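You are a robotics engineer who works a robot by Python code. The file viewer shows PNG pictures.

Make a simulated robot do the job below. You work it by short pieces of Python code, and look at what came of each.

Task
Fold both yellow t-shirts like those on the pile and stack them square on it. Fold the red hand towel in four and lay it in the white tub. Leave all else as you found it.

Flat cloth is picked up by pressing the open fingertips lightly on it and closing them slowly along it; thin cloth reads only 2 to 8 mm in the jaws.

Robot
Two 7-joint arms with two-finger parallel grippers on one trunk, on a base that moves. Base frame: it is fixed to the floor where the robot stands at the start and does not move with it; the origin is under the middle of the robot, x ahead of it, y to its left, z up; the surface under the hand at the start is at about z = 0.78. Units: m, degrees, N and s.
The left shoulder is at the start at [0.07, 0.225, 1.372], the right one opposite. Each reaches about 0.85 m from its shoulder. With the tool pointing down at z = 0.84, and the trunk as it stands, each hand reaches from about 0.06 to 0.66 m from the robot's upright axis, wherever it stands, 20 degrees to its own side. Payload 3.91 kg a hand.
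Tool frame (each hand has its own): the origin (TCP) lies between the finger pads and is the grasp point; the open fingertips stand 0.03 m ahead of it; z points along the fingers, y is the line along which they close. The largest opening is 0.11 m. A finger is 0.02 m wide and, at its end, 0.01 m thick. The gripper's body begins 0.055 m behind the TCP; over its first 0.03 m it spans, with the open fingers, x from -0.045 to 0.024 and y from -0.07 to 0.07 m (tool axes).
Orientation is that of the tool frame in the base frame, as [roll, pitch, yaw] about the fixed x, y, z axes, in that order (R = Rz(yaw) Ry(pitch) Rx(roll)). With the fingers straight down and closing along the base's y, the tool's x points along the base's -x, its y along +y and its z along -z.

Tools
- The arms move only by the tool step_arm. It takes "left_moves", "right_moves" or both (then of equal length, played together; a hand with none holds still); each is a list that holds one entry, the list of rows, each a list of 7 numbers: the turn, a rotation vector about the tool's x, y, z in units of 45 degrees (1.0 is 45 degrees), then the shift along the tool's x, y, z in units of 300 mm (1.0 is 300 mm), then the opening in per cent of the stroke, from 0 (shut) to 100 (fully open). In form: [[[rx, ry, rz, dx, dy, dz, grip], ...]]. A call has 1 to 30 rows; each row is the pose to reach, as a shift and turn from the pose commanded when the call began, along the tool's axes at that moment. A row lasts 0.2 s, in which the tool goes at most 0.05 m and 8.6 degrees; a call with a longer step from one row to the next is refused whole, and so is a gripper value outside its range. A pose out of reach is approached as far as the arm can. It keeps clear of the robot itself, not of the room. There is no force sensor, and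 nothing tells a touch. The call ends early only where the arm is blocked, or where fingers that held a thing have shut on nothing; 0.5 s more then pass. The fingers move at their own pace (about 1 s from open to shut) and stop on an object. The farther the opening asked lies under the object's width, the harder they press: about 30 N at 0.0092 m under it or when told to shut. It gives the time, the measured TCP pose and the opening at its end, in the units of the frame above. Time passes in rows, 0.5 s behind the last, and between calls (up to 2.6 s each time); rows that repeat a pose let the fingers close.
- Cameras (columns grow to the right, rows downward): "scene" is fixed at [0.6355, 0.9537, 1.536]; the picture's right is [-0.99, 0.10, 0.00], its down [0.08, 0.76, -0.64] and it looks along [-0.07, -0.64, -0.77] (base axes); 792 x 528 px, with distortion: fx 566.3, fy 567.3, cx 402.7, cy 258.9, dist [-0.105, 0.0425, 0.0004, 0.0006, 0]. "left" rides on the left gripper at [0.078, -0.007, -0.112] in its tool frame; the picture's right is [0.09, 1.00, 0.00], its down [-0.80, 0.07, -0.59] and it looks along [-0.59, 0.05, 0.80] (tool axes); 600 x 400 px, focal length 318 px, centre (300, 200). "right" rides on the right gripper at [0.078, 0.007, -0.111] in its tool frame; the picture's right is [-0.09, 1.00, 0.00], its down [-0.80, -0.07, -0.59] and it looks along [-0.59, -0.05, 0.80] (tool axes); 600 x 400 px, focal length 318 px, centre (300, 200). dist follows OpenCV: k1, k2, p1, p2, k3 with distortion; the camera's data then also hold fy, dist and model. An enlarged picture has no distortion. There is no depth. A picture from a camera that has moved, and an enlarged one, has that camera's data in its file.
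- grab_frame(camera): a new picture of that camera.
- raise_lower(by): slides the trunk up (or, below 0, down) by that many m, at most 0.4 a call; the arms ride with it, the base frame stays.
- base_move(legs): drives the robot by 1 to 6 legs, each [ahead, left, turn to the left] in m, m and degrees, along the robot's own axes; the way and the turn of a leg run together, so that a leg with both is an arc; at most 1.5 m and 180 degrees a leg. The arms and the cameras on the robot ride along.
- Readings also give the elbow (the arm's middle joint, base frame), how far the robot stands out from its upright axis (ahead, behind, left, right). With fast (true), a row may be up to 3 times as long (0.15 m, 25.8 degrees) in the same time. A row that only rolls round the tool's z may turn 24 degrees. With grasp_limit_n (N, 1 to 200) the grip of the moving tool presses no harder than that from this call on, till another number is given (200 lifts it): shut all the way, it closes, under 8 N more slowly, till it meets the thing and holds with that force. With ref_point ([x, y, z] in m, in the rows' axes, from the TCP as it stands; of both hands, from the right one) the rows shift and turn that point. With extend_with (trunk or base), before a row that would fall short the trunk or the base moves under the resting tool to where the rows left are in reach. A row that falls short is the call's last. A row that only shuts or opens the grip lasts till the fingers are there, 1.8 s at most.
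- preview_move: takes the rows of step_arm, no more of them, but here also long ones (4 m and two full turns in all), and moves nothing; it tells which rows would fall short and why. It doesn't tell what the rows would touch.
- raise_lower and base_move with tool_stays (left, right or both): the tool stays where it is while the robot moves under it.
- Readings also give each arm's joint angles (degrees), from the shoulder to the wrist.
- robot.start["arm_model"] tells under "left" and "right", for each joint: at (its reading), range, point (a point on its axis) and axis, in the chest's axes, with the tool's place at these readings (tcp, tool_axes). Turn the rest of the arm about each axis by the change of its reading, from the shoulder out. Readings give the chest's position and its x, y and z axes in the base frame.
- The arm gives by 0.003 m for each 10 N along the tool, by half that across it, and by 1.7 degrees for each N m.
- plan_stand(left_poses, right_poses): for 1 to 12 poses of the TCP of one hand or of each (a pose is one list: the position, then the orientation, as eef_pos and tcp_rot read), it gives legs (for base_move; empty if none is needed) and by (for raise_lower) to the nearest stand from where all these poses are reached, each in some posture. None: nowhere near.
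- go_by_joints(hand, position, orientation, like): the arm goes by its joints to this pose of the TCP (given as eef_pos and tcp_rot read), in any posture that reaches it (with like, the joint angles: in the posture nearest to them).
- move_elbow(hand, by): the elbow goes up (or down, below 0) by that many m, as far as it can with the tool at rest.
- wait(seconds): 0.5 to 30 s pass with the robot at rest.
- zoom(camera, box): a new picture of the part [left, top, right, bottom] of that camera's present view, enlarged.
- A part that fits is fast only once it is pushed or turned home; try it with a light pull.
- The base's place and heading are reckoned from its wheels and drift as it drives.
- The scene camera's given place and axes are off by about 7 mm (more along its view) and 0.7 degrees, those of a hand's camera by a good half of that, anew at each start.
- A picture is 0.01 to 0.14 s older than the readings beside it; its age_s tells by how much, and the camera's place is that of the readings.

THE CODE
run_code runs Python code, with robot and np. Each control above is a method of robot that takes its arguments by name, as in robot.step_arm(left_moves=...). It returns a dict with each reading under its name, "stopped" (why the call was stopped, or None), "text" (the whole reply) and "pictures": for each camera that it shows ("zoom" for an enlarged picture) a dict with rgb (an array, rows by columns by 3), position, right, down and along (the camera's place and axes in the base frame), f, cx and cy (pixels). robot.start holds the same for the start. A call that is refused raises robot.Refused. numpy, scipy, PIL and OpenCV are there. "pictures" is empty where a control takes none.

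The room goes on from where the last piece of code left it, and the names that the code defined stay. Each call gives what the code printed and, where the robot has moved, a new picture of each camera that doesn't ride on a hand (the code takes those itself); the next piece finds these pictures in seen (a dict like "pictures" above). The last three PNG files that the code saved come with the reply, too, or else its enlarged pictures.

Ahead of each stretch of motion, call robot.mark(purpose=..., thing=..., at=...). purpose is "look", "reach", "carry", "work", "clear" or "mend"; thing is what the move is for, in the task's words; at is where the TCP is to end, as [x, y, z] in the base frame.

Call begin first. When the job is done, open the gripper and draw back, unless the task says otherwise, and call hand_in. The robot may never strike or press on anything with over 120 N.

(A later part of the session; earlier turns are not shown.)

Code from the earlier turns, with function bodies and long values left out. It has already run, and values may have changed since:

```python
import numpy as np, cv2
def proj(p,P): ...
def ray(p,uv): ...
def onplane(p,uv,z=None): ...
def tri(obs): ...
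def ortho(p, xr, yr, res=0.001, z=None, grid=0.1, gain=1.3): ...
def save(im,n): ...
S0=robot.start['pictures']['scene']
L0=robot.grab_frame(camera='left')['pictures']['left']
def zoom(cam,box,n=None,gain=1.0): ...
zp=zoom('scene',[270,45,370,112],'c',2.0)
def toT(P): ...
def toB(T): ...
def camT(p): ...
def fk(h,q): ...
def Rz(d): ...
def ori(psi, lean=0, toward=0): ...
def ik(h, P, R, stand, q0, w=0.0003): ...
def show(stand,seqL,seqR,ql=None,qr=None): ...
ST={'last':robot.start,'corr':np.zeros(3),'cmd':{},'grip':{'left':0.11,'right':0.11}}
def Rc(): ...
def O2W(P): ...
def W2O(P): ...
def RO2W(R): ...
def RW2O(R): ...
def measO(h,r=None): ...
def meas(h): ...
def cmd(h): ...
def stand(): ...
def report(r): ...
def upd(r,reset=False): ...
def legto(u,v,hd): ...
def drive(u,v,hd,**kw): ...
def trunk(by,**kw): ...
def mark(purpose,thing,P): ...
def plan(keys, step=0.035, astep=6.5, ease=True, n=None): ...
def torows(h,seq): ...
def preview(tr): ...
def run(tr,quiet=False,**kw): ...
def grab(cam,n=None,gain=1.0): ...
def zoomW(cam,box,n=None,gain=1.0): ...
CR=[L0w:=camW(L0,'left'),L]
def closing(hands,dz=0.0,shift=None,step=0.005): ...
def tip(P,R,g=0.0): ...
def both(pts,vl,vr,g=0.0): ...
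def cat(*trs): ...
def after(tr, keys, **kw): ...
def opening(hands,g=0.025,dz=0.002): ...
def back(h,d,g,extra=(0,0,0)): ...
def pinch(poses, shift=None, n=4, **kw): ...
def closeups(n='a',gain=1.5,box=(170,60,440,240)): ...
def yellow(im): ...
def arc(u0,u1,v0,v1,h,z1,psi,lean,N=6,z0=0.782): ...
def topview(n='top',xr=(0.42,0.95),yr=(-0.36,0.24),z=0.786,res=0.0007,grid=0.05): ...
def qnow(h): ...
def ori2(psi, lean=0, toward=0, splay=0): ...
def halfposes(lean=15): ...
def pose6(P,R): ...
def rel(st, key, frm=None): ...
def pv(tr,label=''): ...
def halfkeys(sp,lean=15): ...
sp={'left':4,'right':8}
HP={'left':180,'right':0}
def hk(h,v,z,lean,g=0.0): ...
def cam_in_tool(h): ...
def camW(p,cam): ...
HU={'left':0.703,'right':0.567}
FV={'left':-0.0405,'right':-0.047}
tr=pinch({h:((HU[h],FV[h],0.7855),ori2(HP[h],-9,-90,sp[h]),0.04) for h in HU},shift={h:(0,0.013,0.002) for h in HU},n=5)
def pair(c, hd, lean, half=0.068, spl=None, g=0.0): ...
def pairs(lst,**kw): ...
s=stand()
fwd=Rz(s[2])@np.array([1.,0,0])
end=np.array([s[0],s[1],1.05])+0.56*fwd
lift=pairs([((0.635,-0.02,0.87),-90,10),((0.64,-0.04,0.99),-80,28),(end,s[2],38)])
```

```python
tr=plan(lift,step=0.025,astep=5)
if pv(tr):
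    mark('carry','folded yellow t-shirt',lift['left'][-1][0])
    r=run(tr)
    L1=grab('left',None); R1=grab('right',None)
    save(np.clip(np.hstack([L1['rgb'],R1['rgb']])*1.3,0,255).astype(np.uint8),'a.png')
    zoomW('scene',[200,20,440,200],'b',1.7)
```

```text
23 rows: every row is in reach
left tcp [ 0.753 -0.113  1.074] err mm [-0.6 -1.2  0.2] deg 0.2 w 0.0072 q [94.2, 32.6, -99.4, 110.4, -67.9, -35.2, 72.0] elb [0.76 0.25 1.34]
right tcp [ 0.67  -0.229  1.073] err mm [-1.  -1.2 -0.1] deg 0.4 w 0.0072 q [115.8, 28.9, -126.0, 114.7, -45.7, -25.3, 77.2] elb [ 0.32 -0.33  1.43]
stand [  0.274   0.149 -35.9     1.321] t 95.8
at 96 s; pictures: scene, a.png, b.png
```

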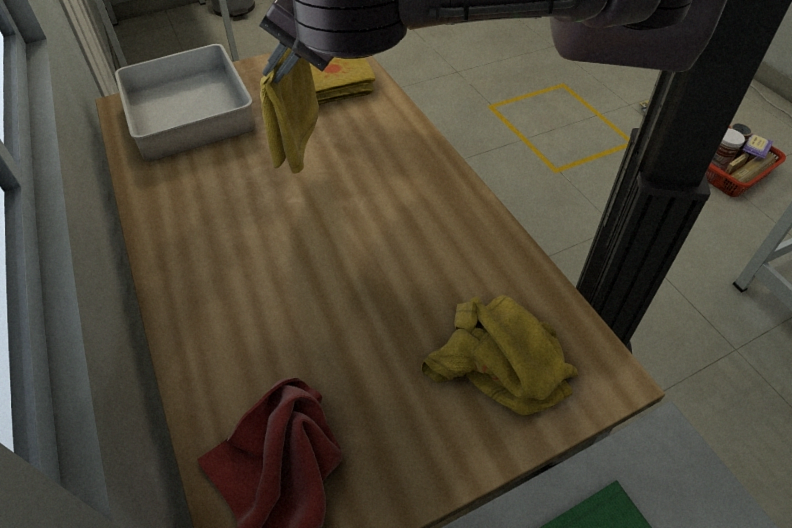

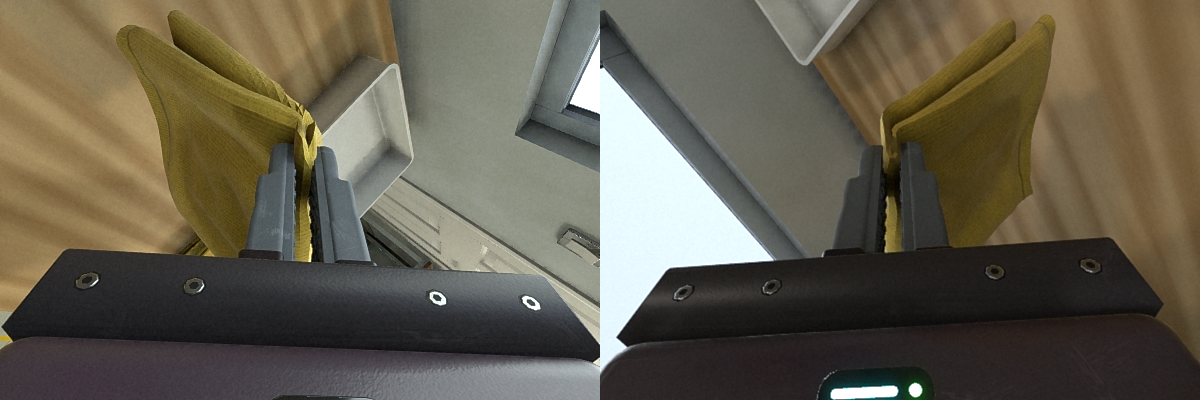

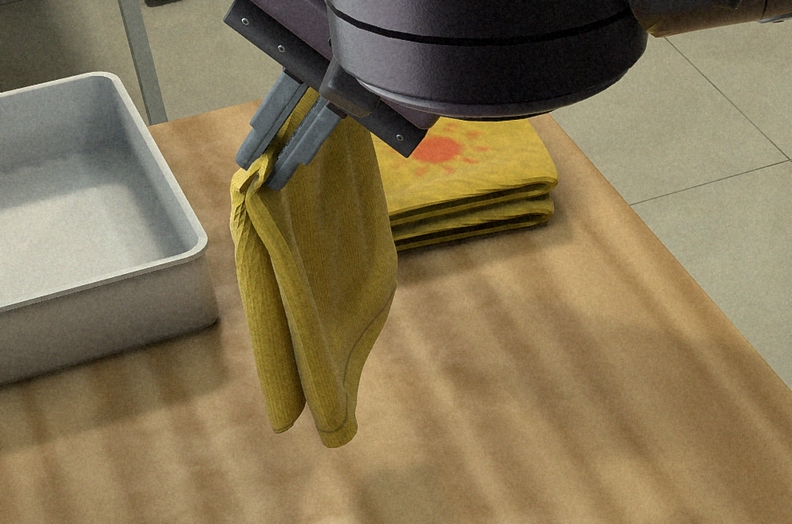

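```python
zp0=camT(zp)
mark('carry','folded yellow t-shirt',(0.68,-0.40,1.074))
r=drive(0.13,-0.472,0)
L1=grab('left',None); R1=grab('right',None)
save(np.clip(np.hstack([L1['rgb'],R1['rgb']])*1.3,0,255).astype(np.uint8),'a.png')
save(np.hstack([ortho(x,(0.40,0.76),(-0.62,-0.32),0.0007,z=0.825,grid=0.04) for x in (L1,R1,camT(S0))]),'b.png')
```

```text
left tcp [ 0.653 -0.424  1.074] err mm [0. 0. 0.] deg 0.0 w 0.007 q [94.2, 32.6, -99.5, 110.4, -67.8, -35.2, 71.7] elb [ 0.45 -0.12  1.34]
right tcp [ 0.651 -0.566  1.073] err mm [0. 0. 0.] deg 0.0 w 0.0072 q [115.9, 28.8, -126.0, 114.7, -45.7, -25.3, 77.3] elb [ 0.43 -0.84  1.43]
stand [ 0.115 -0.483 -0.5    1.321] t 100.8
at 102 s; pictures: scene, a.png, b.png
```

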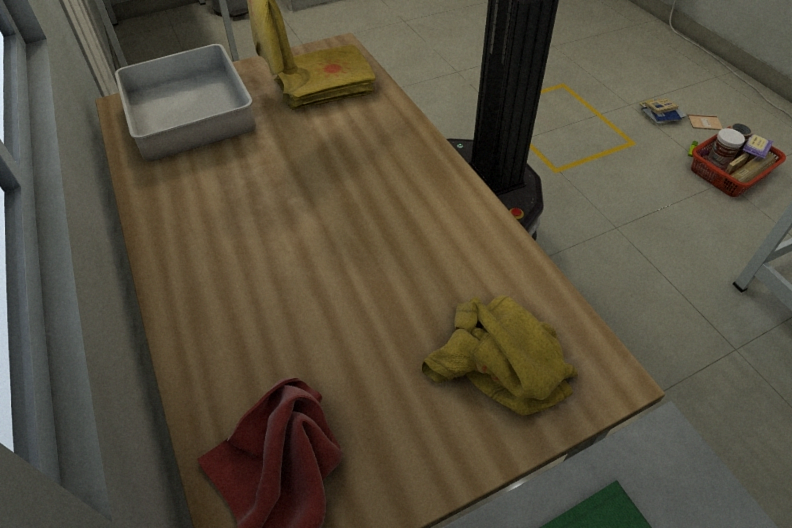

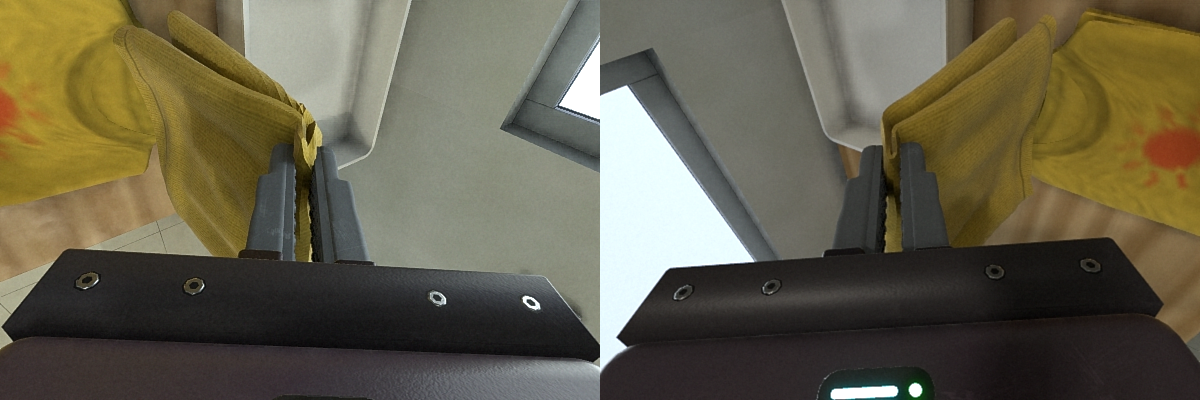

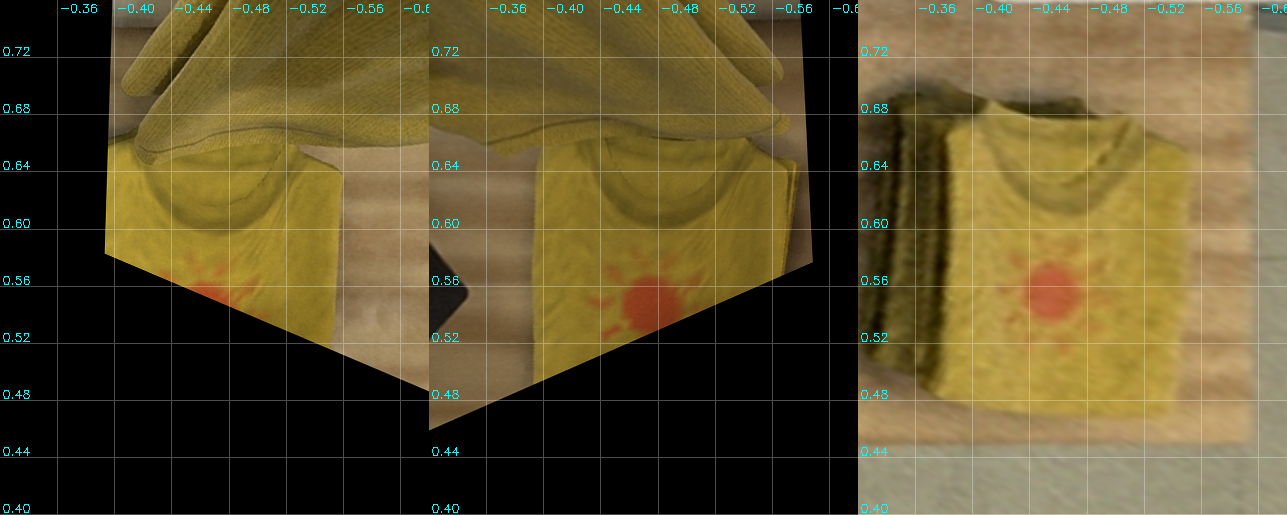

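```python
ST['corr']+=np.array([0.007,0.0,0])
L1=grab('left'); R1=grab('right')
print(meas('left')[0]+0.03*meas('left')[1][:,2],meas('right')[0]+0.03*meas('right')[1][:,2])
print(tri([(L1,(120,30)),(R1,(431,192))]))
zs=zoomW('scene',[230,0,390,107],'a',1.8)
a=zoomW('left',[60,0,330,180]); b=zoomW('right',[270,0,540,180]); save(np.clip(np.hstack([a['rgb'],b['rgb']])*1.5,0,255).astype(np.uint8),'b.png')
save(np.hstack([ortho(x,(0.44,0.72),(-0.60,-0.35),0.0006,z=0.817,grid=0.02) for x in (L1,R1,zp0)]),'c.png')
```

```text
[ 0.678 -0.426  1.05 ] [ 0.677 -0.562  1.05 ]
(array([ 0.651, -0.408,  0.864]), [0.0004889743854991201, 0.0004889743854990866])
at 107 s; pictures: a.png, b.png, c.png
```

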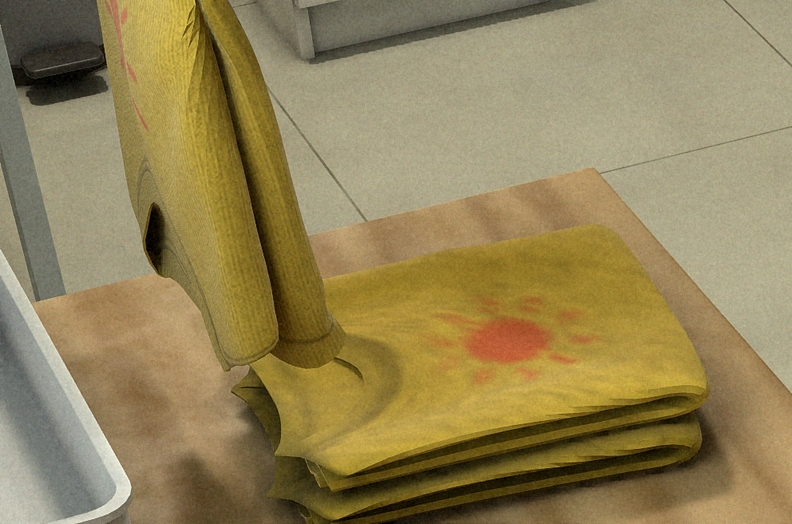

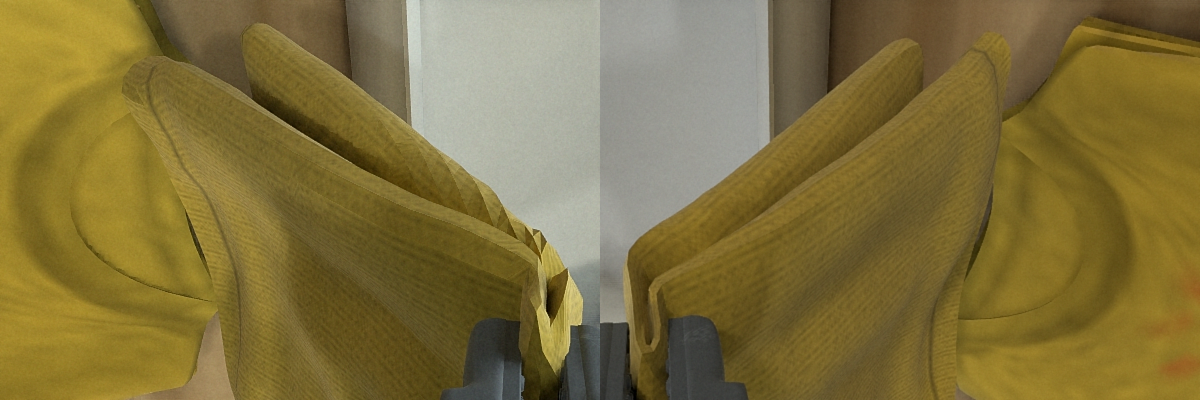

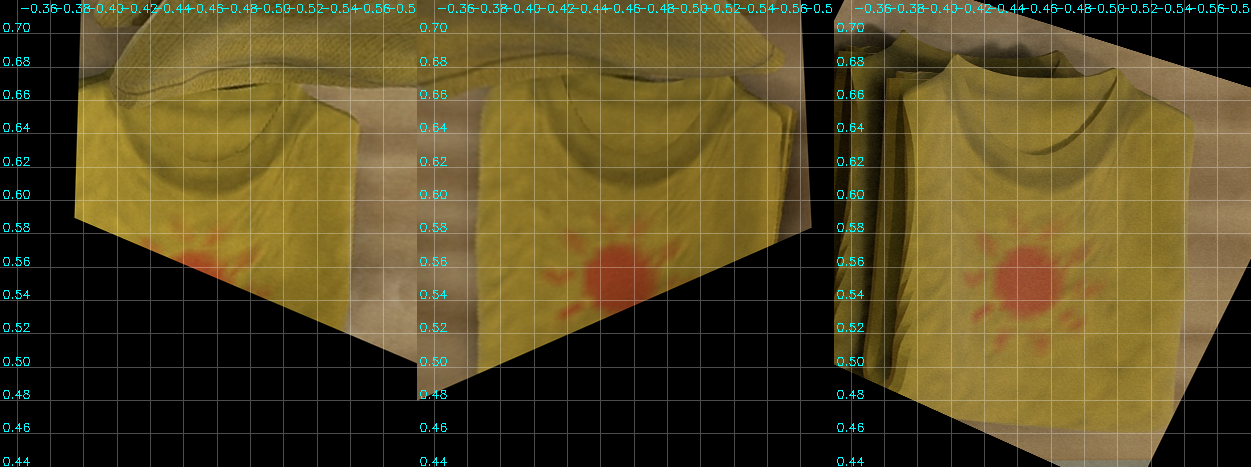

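```python
def layon(ztop,u_root,v_root,hd,Lh=0.186,u_far=0.715,spl=None,half=0.068):
    t=np.tan(np.radians(hd)); c=lambda u,z:(u,v_root+(u-u_root)*t,z)
    zz=lambda u: ztop+0.008+Lh+0.012-(u_root+Lh-u)
    return pairs([(c(u_far,ztop+Lh+0.012),hd,38),(c(u_far-0.012,ztop+Lh-0.008),hd,38),(c(0.65,zz(0.65)-0.004),hd,38),(c(0.57,zz(0.57)),hd,36),(c(u_root,ztop+0.024),hd,33)],spl=spl,half=half)
k=layon(0.817,0.496,-0.4725,-3.8)
tr=plan(k,step=0.02)
if pv(tr):
    mark('carry','folded yellow t-shirt',k['left'][-1][0])
    r=run(tr)
    L1=grab('left',None); R1=grab('right',None)
    save(np.clip(np.hstack([L1['rgb'],R1['rgb']])*1.3,0,255).astype(np.uint8),'a.png')
    zs=zoomW('scene',[255,15,405,115],'b',1.8)
    save(np.hstack([ortho(x,(0.42,0.74),(-0.60,-0.35),0.0006,z=0.835,grid=0.04) for x in (L1,R1,zs)]),'c.png')
```

```text
22 rows: every row is in reach
left tcp [ 0.485 -0.401  0.866] err mm [0.3 0.1 0. ] deg 0.1 w 0.0072 q [74.9, 34.6, -128.7, 119.1, -24.9, -61.3, 52.8] elb [ 0.44 -0.11  1.24]
right tcp [ 0.475 -0.543  0.865] err mm [ 0.1  0.2 -0.7] deg 0.3 w 0.0072 q [81.4, 17.4, -133.9, 116.2, -39.4, -60.1, 85.7] elb [ 0.47 -0.79  1.26]
stand [ 0.122 -0.484 -0.5    1.321] t 111.7
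at 112 s; pictures: scene, a.png, b.png, c.png
```

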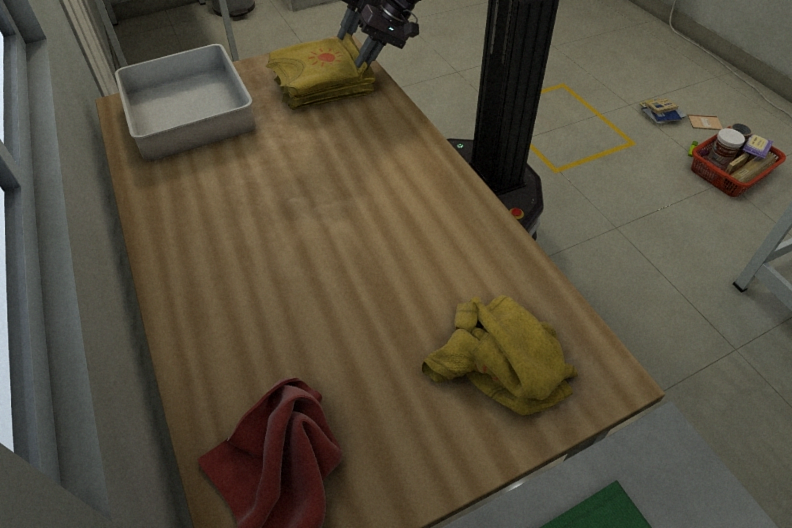

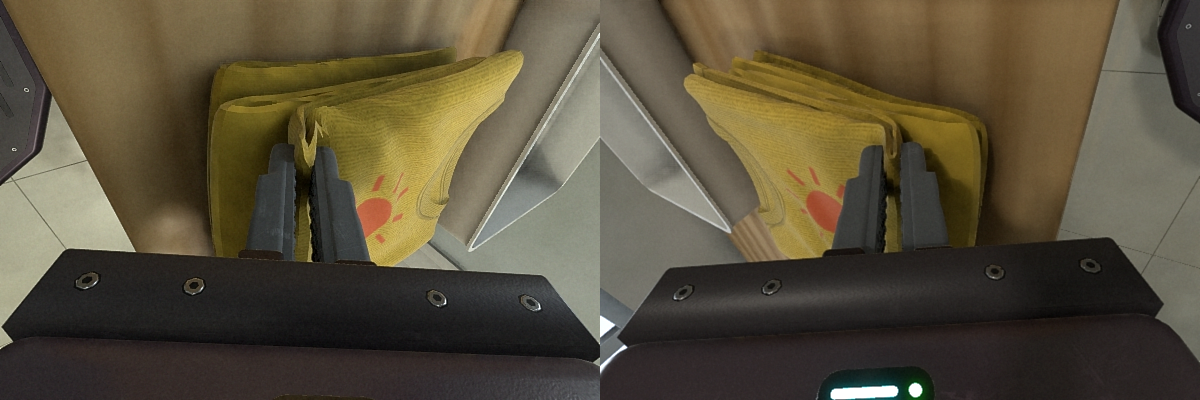

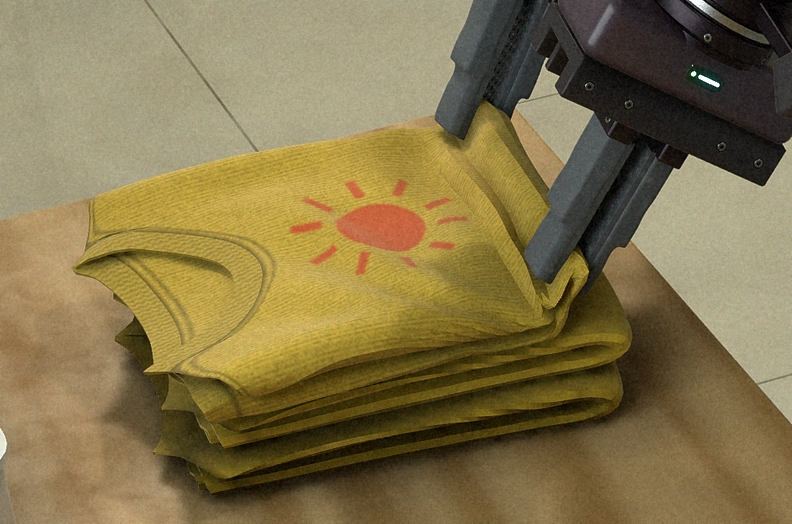

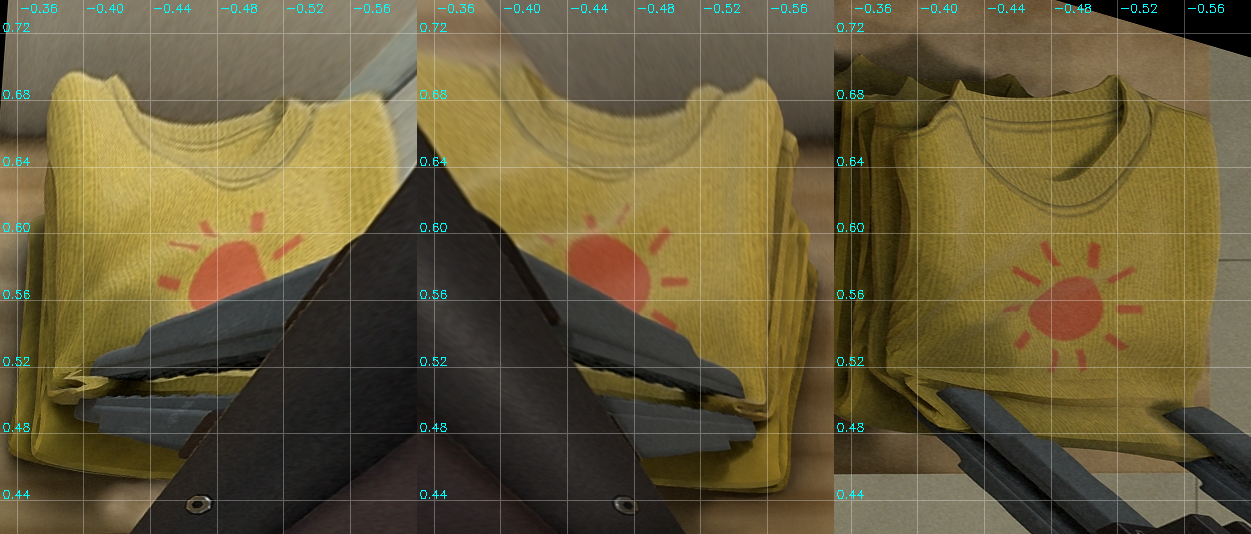

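```python
mark('clear','folded yellow t-shirt',(0.42,-0.40,0.95))
tr={}
for h in ('left','right'):
    P,R=cmd(h); tr[h]=[(P+[-0.003,0,-0.002],R,0.0),(P+[-0.004,0,-0.002],R,0.026),(P+[-0.005,0,-0.001],R,0.028),(P+[-0.006,0,0],R,0.028)]
tr=after(tr,{h:[back(h,0.035,0.032,(-0.016,0,0)),back(h,0.10,0.05,(0.0,0,0.02))] for h in tr},step=0.025)
if pv(tr):
    r=run(tr)
    L1=grab('left',None); R1=grab('right',None)
    save(np.clip(np.hstack([L1['rgb'],R1['rgb']])*1.3,0,255).astype(np.uint8),'a.png')
    zs=zoomW('scene',[255,15,405,115],'b',1.8)
    save(np.hstack([ortho(x,(0.42,0.74),(-0.60,-0.35),0.0006,z=0.84,grid=0.04) for x in (L1,R1,zs)]),'c.png')
```

```text
11 rows: every row is in reach
left tcp [ 0.431 -0.39   0.969] err mm [ 0.7  0.8 -0.6] deg 0.1 w 0.0512 q [11.7, 40.8, -49.2, 138.6, -83.4, -80.0, 51.5] elb [ 0.25 -0.08  1.09]
right tcp [ 0.422 -0.553  0.968] err mm [ 1.3  0.3 -0.6] deg 0.2 w 0.0512 q [91.0, 8.0, -124.4, 136.0, -83.5, -53.9, 135.7] elb [ 0.49 -0.74  1.32]
stand [ 0.122 -0.483 -0.5    1.321] t 115.0
at 115 s; pictures: scene, a.png, b.png, c.png
```

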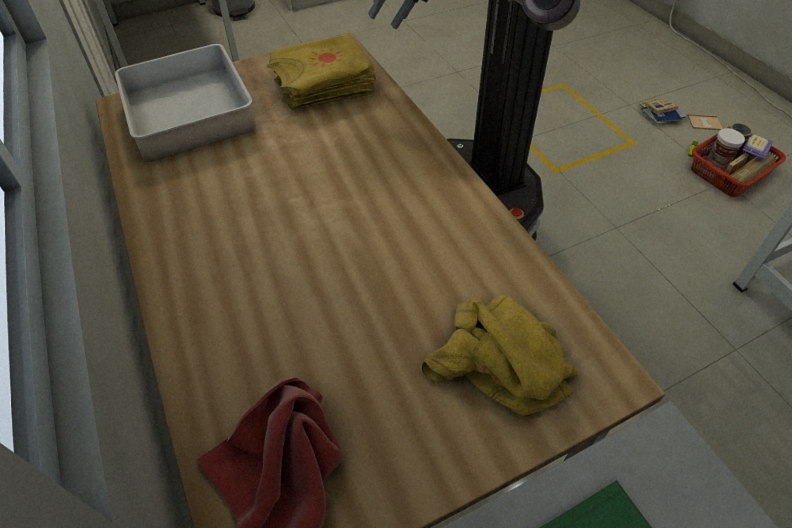

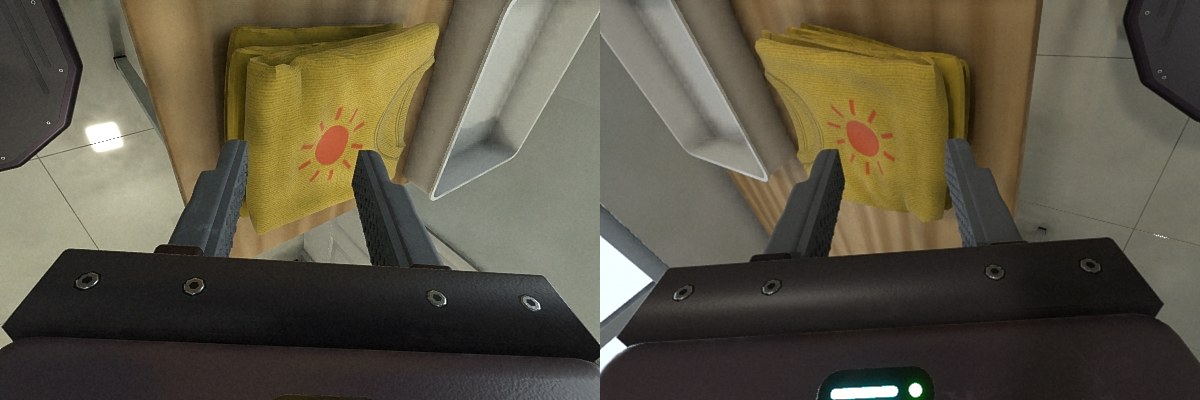

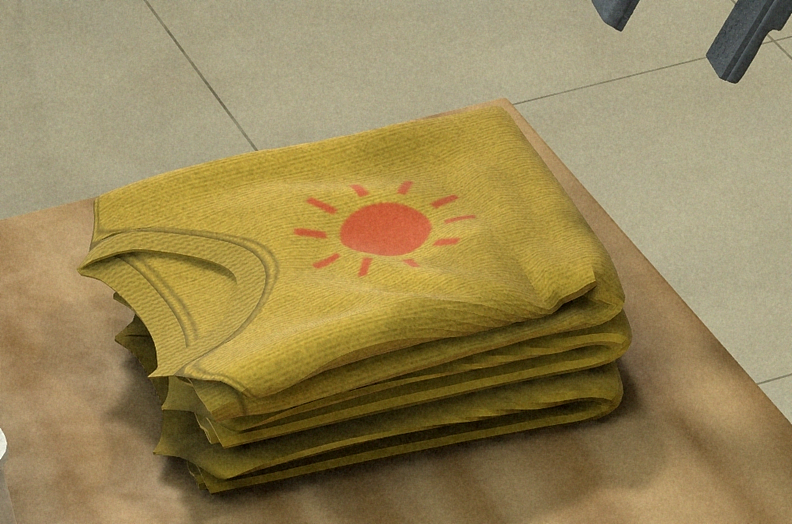

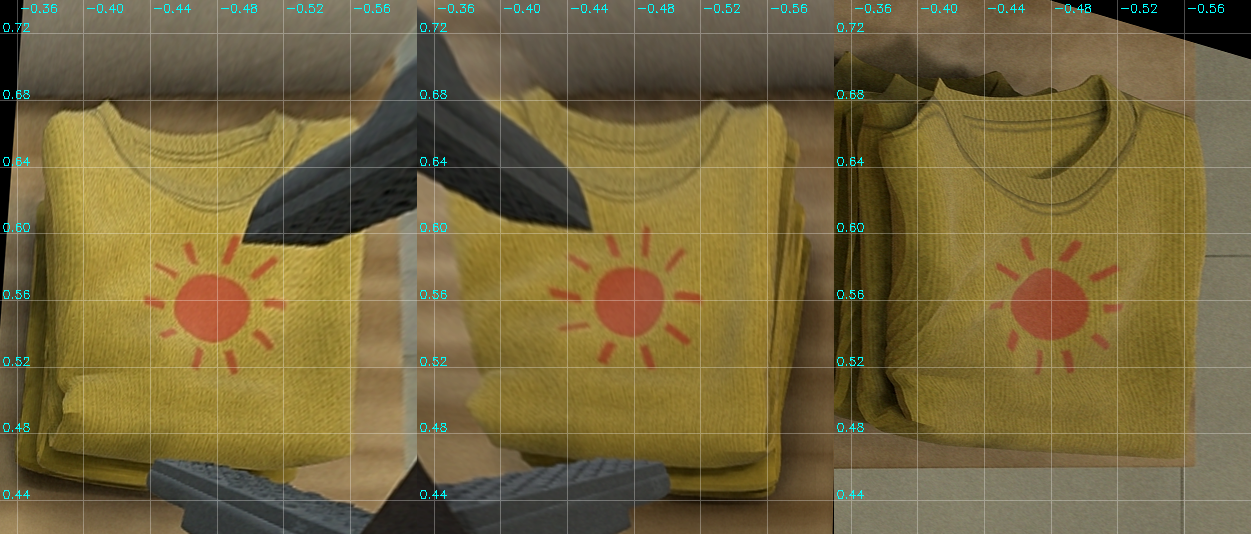

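```python
def enh(im,g=2.2):
    x=im.astype(float); y=0.5*x[...,0]+0.5*x[...,1]
    y=cv2.GaussianBlur(y,(0,0),0.8); lo=cv2.GaussianBlur(y,(0,0),25)
    k=(y/(lo+8))**1.0*120/(y+1)
    return np.clip(cv2.GaussianBlur(x,(0,0),0.7)*k[...,None]*1.15,0,255).astype(np.uint8)
z1=zoomW('scene',[415,285,525,358]); z2=zoomW('scene',[480,285,590,358]); z3=zoomW('scene',[415,345,525,418]); z4=zoomW('scene',[480,345,590,418])
save(np.vstack([np.hstack([enh(z1['rgb']),enh(z2['rgb'])]),np.hstack([enh(z3['rgb']),enh(z4['rgb'])])]),'a.png')
save(enh(cv2.resize(L0['rgb'][0:210,270:500],None,fx=4,fy=4,interpolation=cv2.INTER_CUBIC)),'b.png')
save(enh(cv2.resize(CR[1]['rgb'][0:150,160:450],None,fx=4,fy=4,interpolation=cv2.INTER_CUBIC)),'c.png')
```

```text
at 115 s; pictures: a.png, b.png, c.png
```

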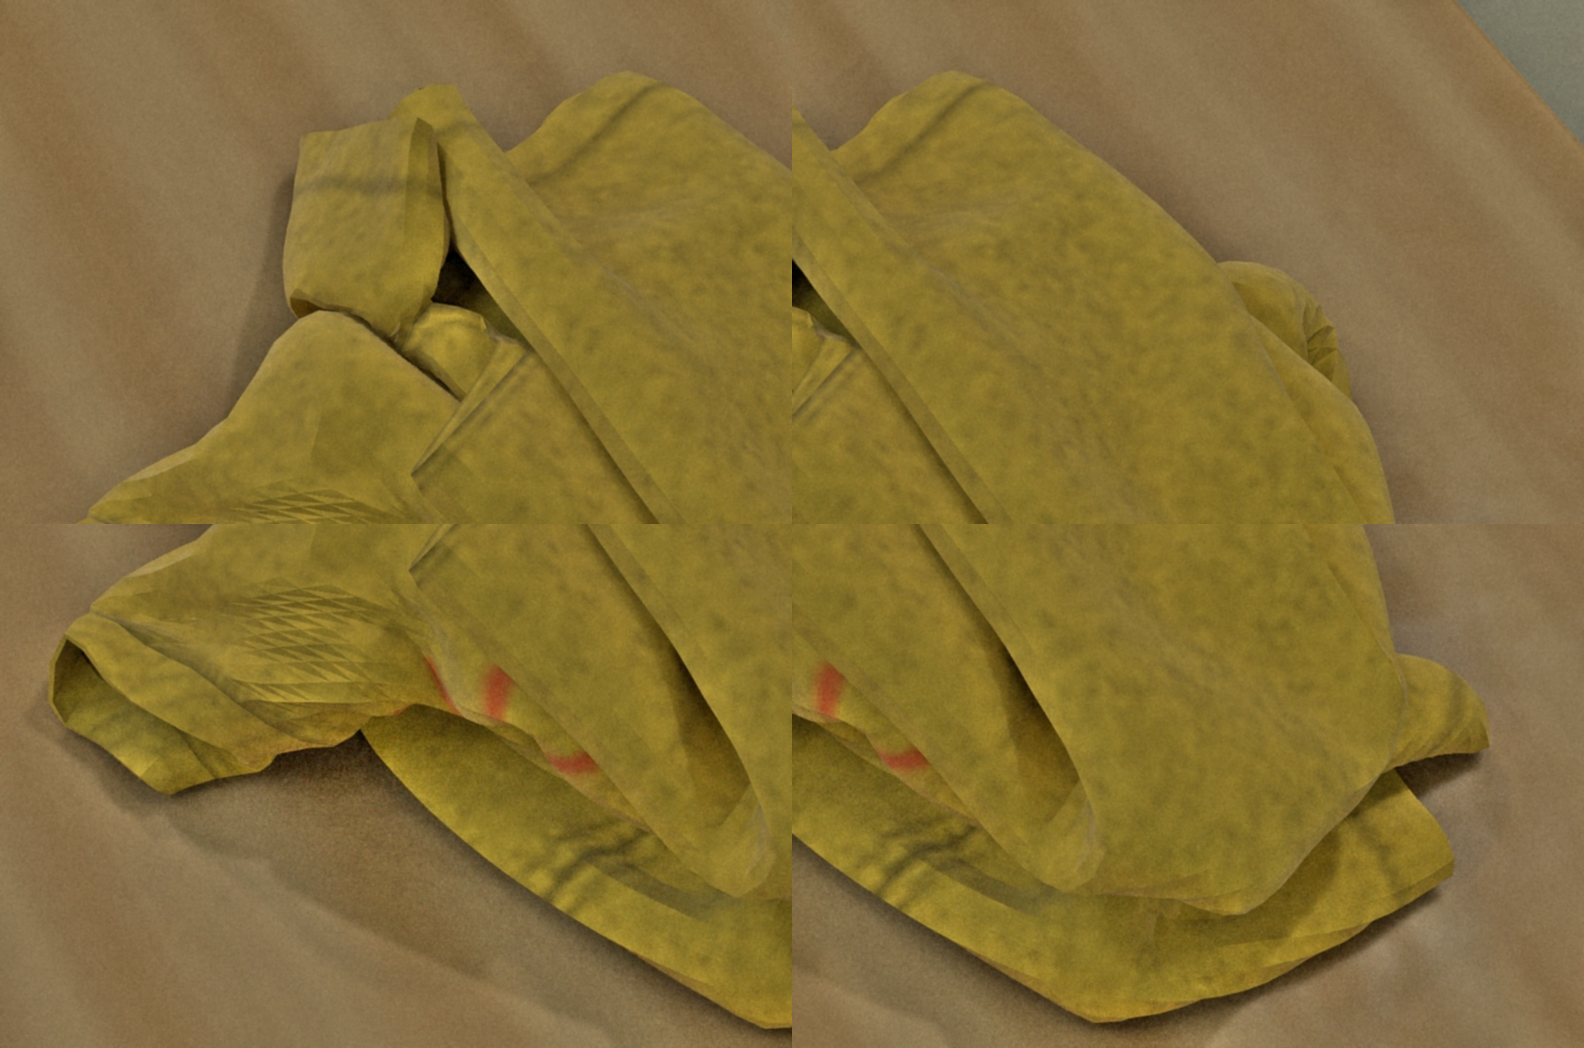

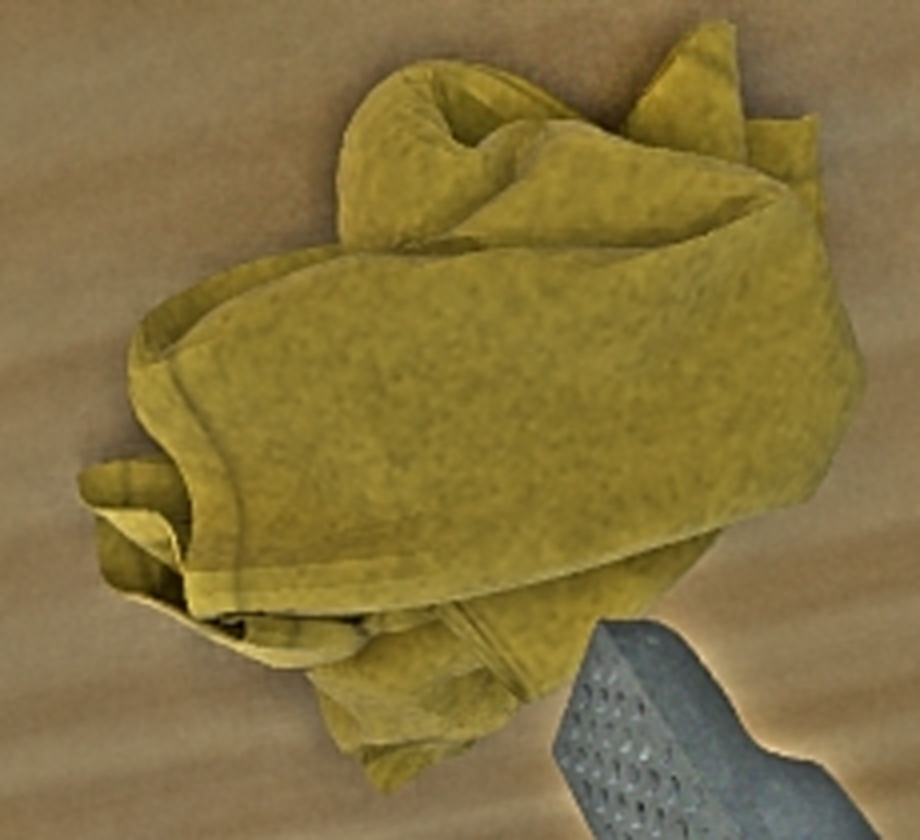

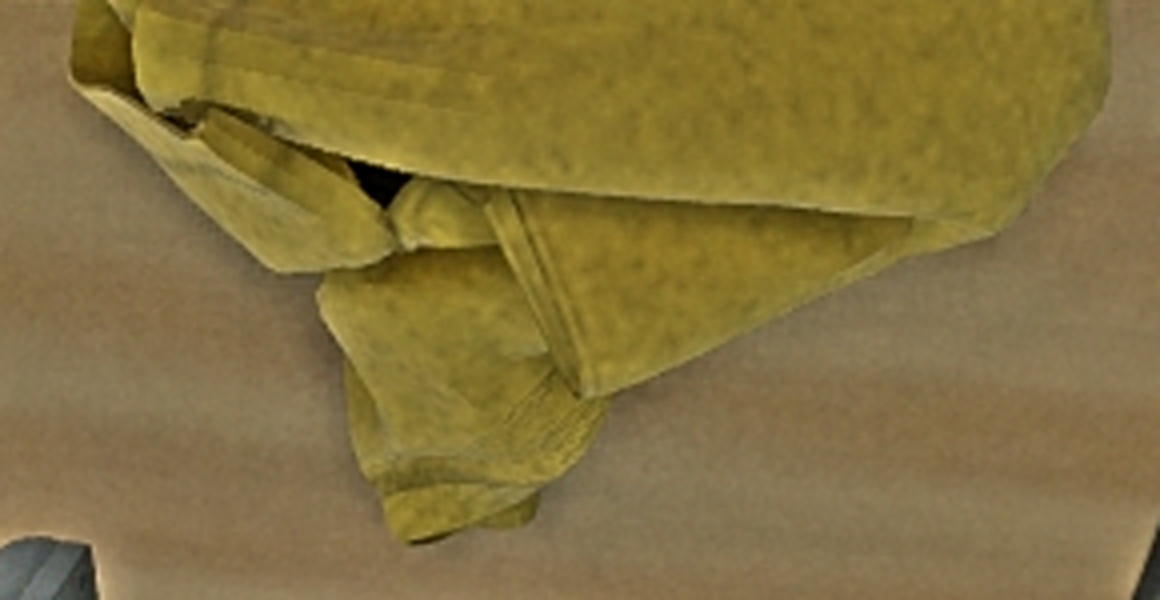

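```python
C=(0.21,0.18,12)
mark('reach','crumpled yellow t-shirt',(0.62,0.43,0.96))
r=drive(*C)
k={'left':[tip((0.63,0.425,0.925),ori2(-65,0,0,8),0.045)],'right':[tip((0.635,0.245,0.925),ori2(75,0,0,8),0.045)]}
tr=plan(k)
if pv(tr):
    r=run(tr)
    L1=grab('left',None); R1=grab('right',None)
    save(enh(cv2.resize(L1['rgb'],None,fx=2,fy=2,interpolation=cv2.INTER_CUBIC)),'a.png'); save(enh(cv2.resize(R1['rgb'],None,fx=2,fy=2,interpolation=cv2.INTER_CUBIC)),'b.png')
```

```text
left tcp [0.492 0.357 0.97 ] err mm [0. 0. 0.] deg 0.0 w 0.0512 q [10.9, 40.4, -48.4, 138.6, -83.3, -80.4, 50.8] elb [0.25 0.62 1.09]
right tcp [0.52  0.197 0.969] err mm [0. 0. 0.] deg 0.0 w 0.0512 q [91.0, 7.9, -124.4, 136.1, -83.7, -53.9, 135.9] elb [0.63 0.03 1.32]
stand [ 0.208  0.191 12.6    1.321] t 119.4
 9 rows: every row is in reach
left tcp [0.629 0.427 0.955] err mm [ 0.3 -1.3  0.6] deg 0.2 w 0.0451 q [3.8, -8.7, -4.3, 108.0, -2.0, -110.1, -70.9] elb [0.28 0.39 1.03]
right tcp [0.633 0.24  0.955] err mm [-0.5 -1.3 -0. ] deg 0.3 w 0.0452 q [92.8, 25.8, -113.5, 106.4, -59.9, -6.1, 106.1] elb [ 0.62 -0.06  1.33]
stand [ 0.208  0.191 12.5    1.321] t 123.5
at 123 s; pictures: scene, a.png, b.png
```

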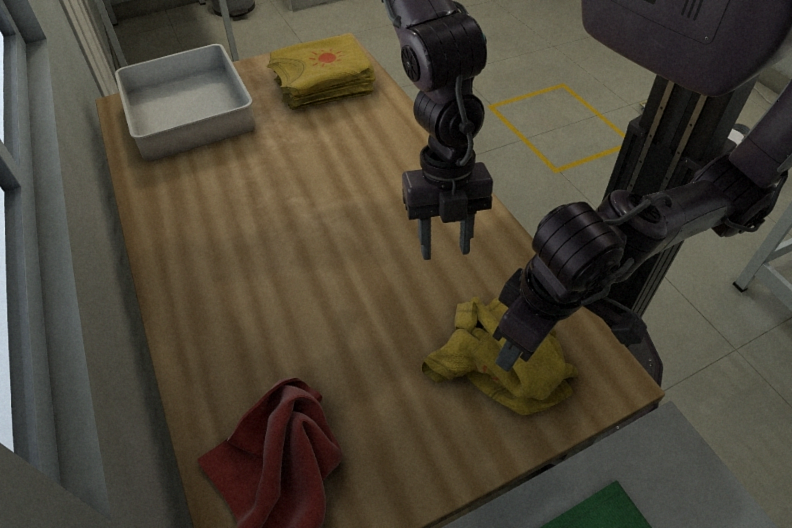

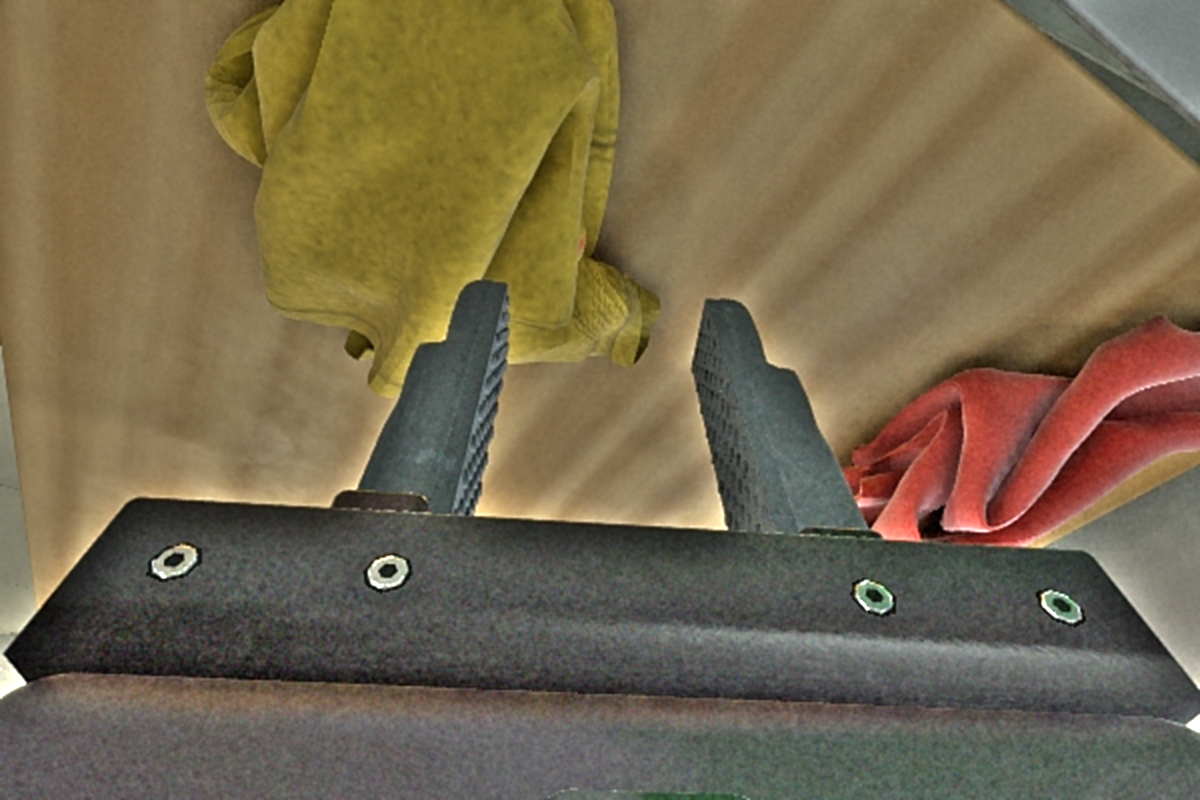

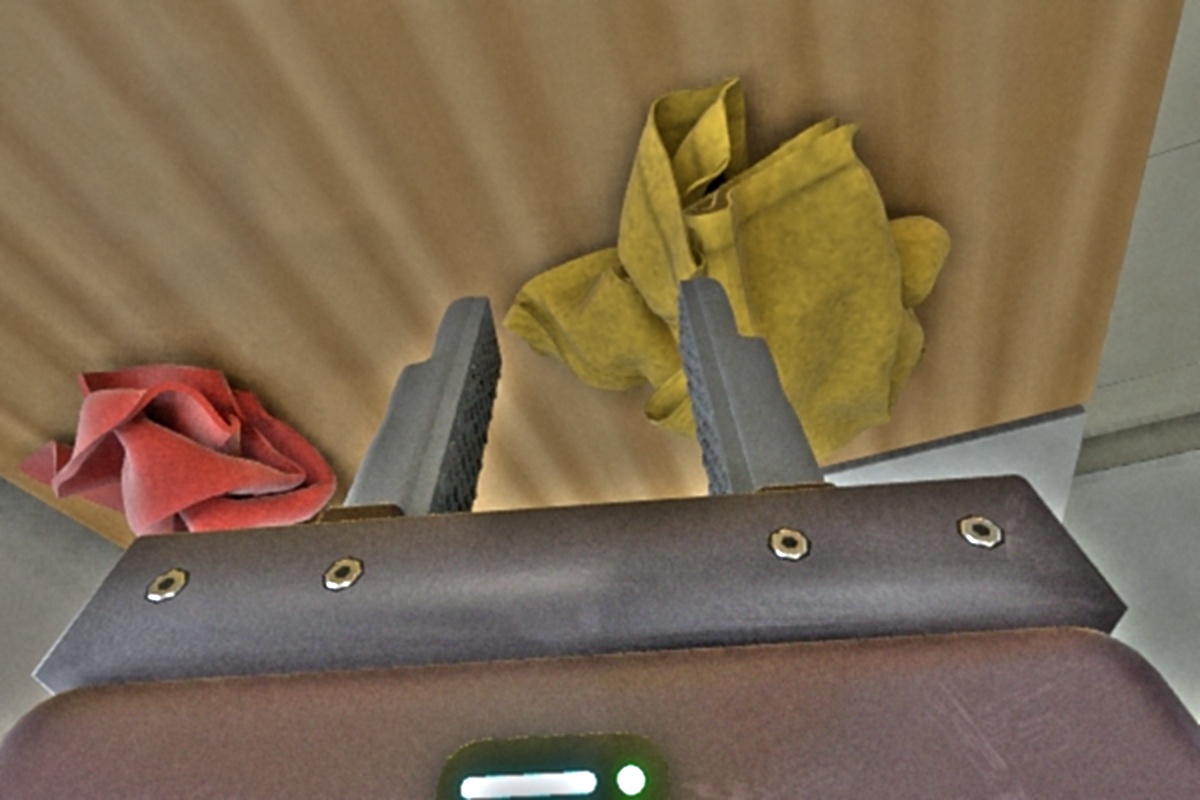

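```python
zr=zoomW('right',[285,25,465,145]); zl2=zoomW('left',[190,0,370,120])
save(enh(cv2.resize(zr['rgb'],None,fx=2,fy=2,interpolation=cv2.INTER_CUBIC)),'a.png'); save(enh(cv2.resize(zl2['rgb'],None,fx=2,fy=2,interpolation=cv2.INTER_CUBIC)),'b.png')
print(L1['position'],R1['position'])
z0=camT(S0)
save(np.hstack([ortho(x,(0.48,0.76),(0.2,0.5),0.0007,z=0.79,grid=0.04) for x in (L1,R1,z0)]),'c.png')
```

```text
[0.584 0.508 1.049] [0.599 0.149 1.053]
at 123 s; pictures: a.png, b.png, c.png
```

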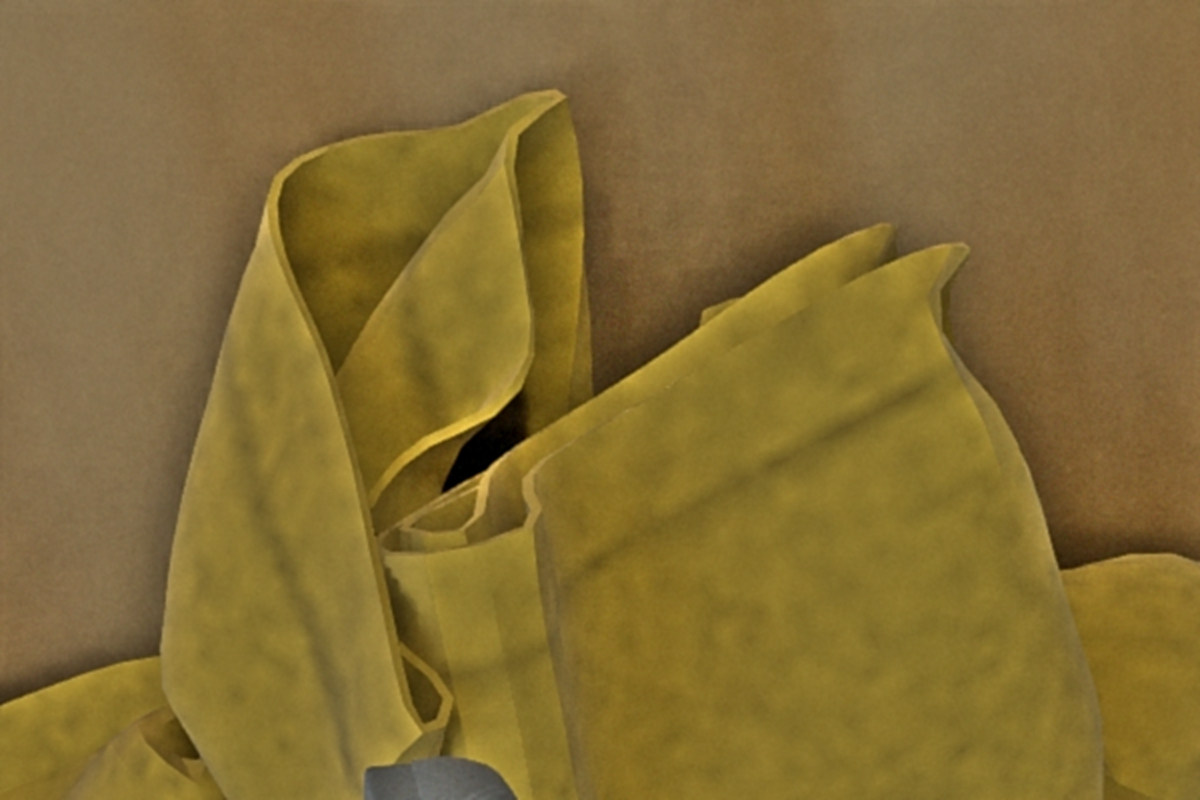

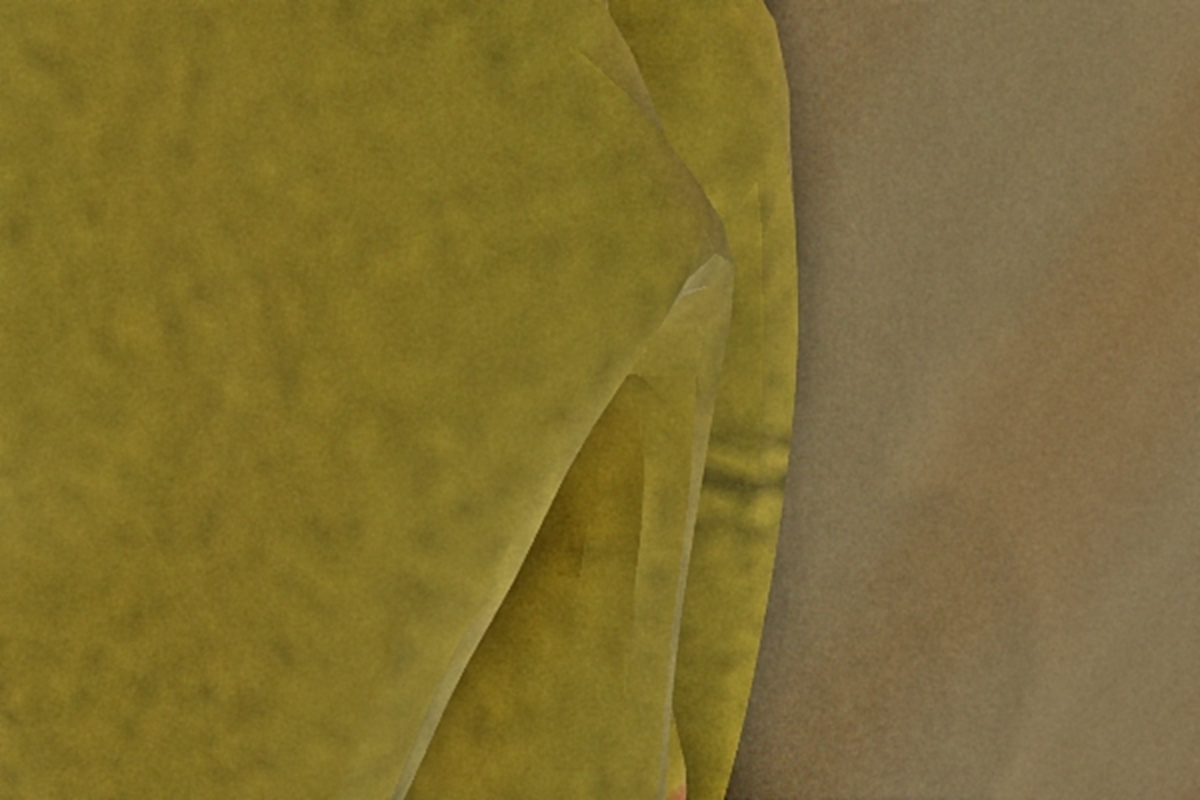

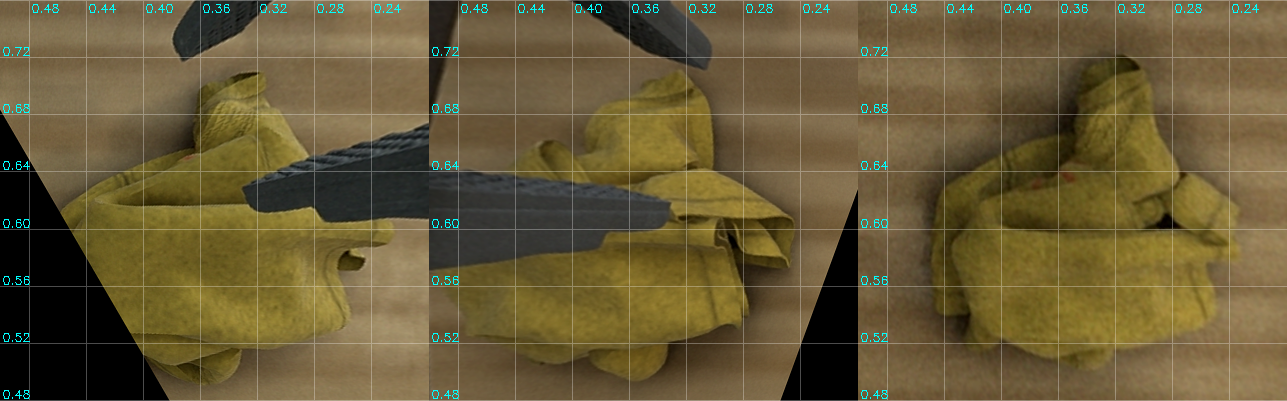

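```python
R_=ori2(90,0,0,15)
mark('reach','crumpled yellow t-shirt, sleeve',(0.583,0.251,0.812))
tr=plan({'right':[tip((0.590,0.240,0.85),R_,0.036),tip((0.583,0.254,0.80),R_,0.036)]},step=0.03)
old=(dict(ST['cmd']),dict(ST['grip']))
ST['cmd']['right']=(W2O(tr['right'][-1][0]),RW2O(R_)); ST['grip']['right']=0.036
t2=pinch({'right':((0.583,0.2585,0.7828),R_,0.036)},shift={'right':(0.0,0,0)},n=2)
ST['cmd'],ST['grip']=old
tr=cat(tr,t2)
if pv(tr):
    r=run(tr)
    R1=grab('right','a',1.4); L1=grab('left','b',1.4)
    zoomW('scene',[400,250,580,400],'c',1.8)
```

```text
19 rows: every row is in reach
left tcp [0.629 0.427 0.955] err mm [ 0.3 -1.3  0.6] deg 0.1 w 0.0451 q [3.8, -8.7, -4.3, 108.1, -2.1, -110.1, -70.9] elb [0.28 0.39 1.03]
right tcp [0.582 0.25  0.812] err mm [-0.7 -0.4  0. ] deg 0.3 w 0.0026 q [75.7, 22.3, -124.3, 97.0, -35.9, -15.9, 80.9] elb [ 0.61 -0.05  1.24]
stand [ 0.208  0.191 12.5    1.321] t 138.4
at 138 s; pictures: scene, a.png, b.png, c.png
```

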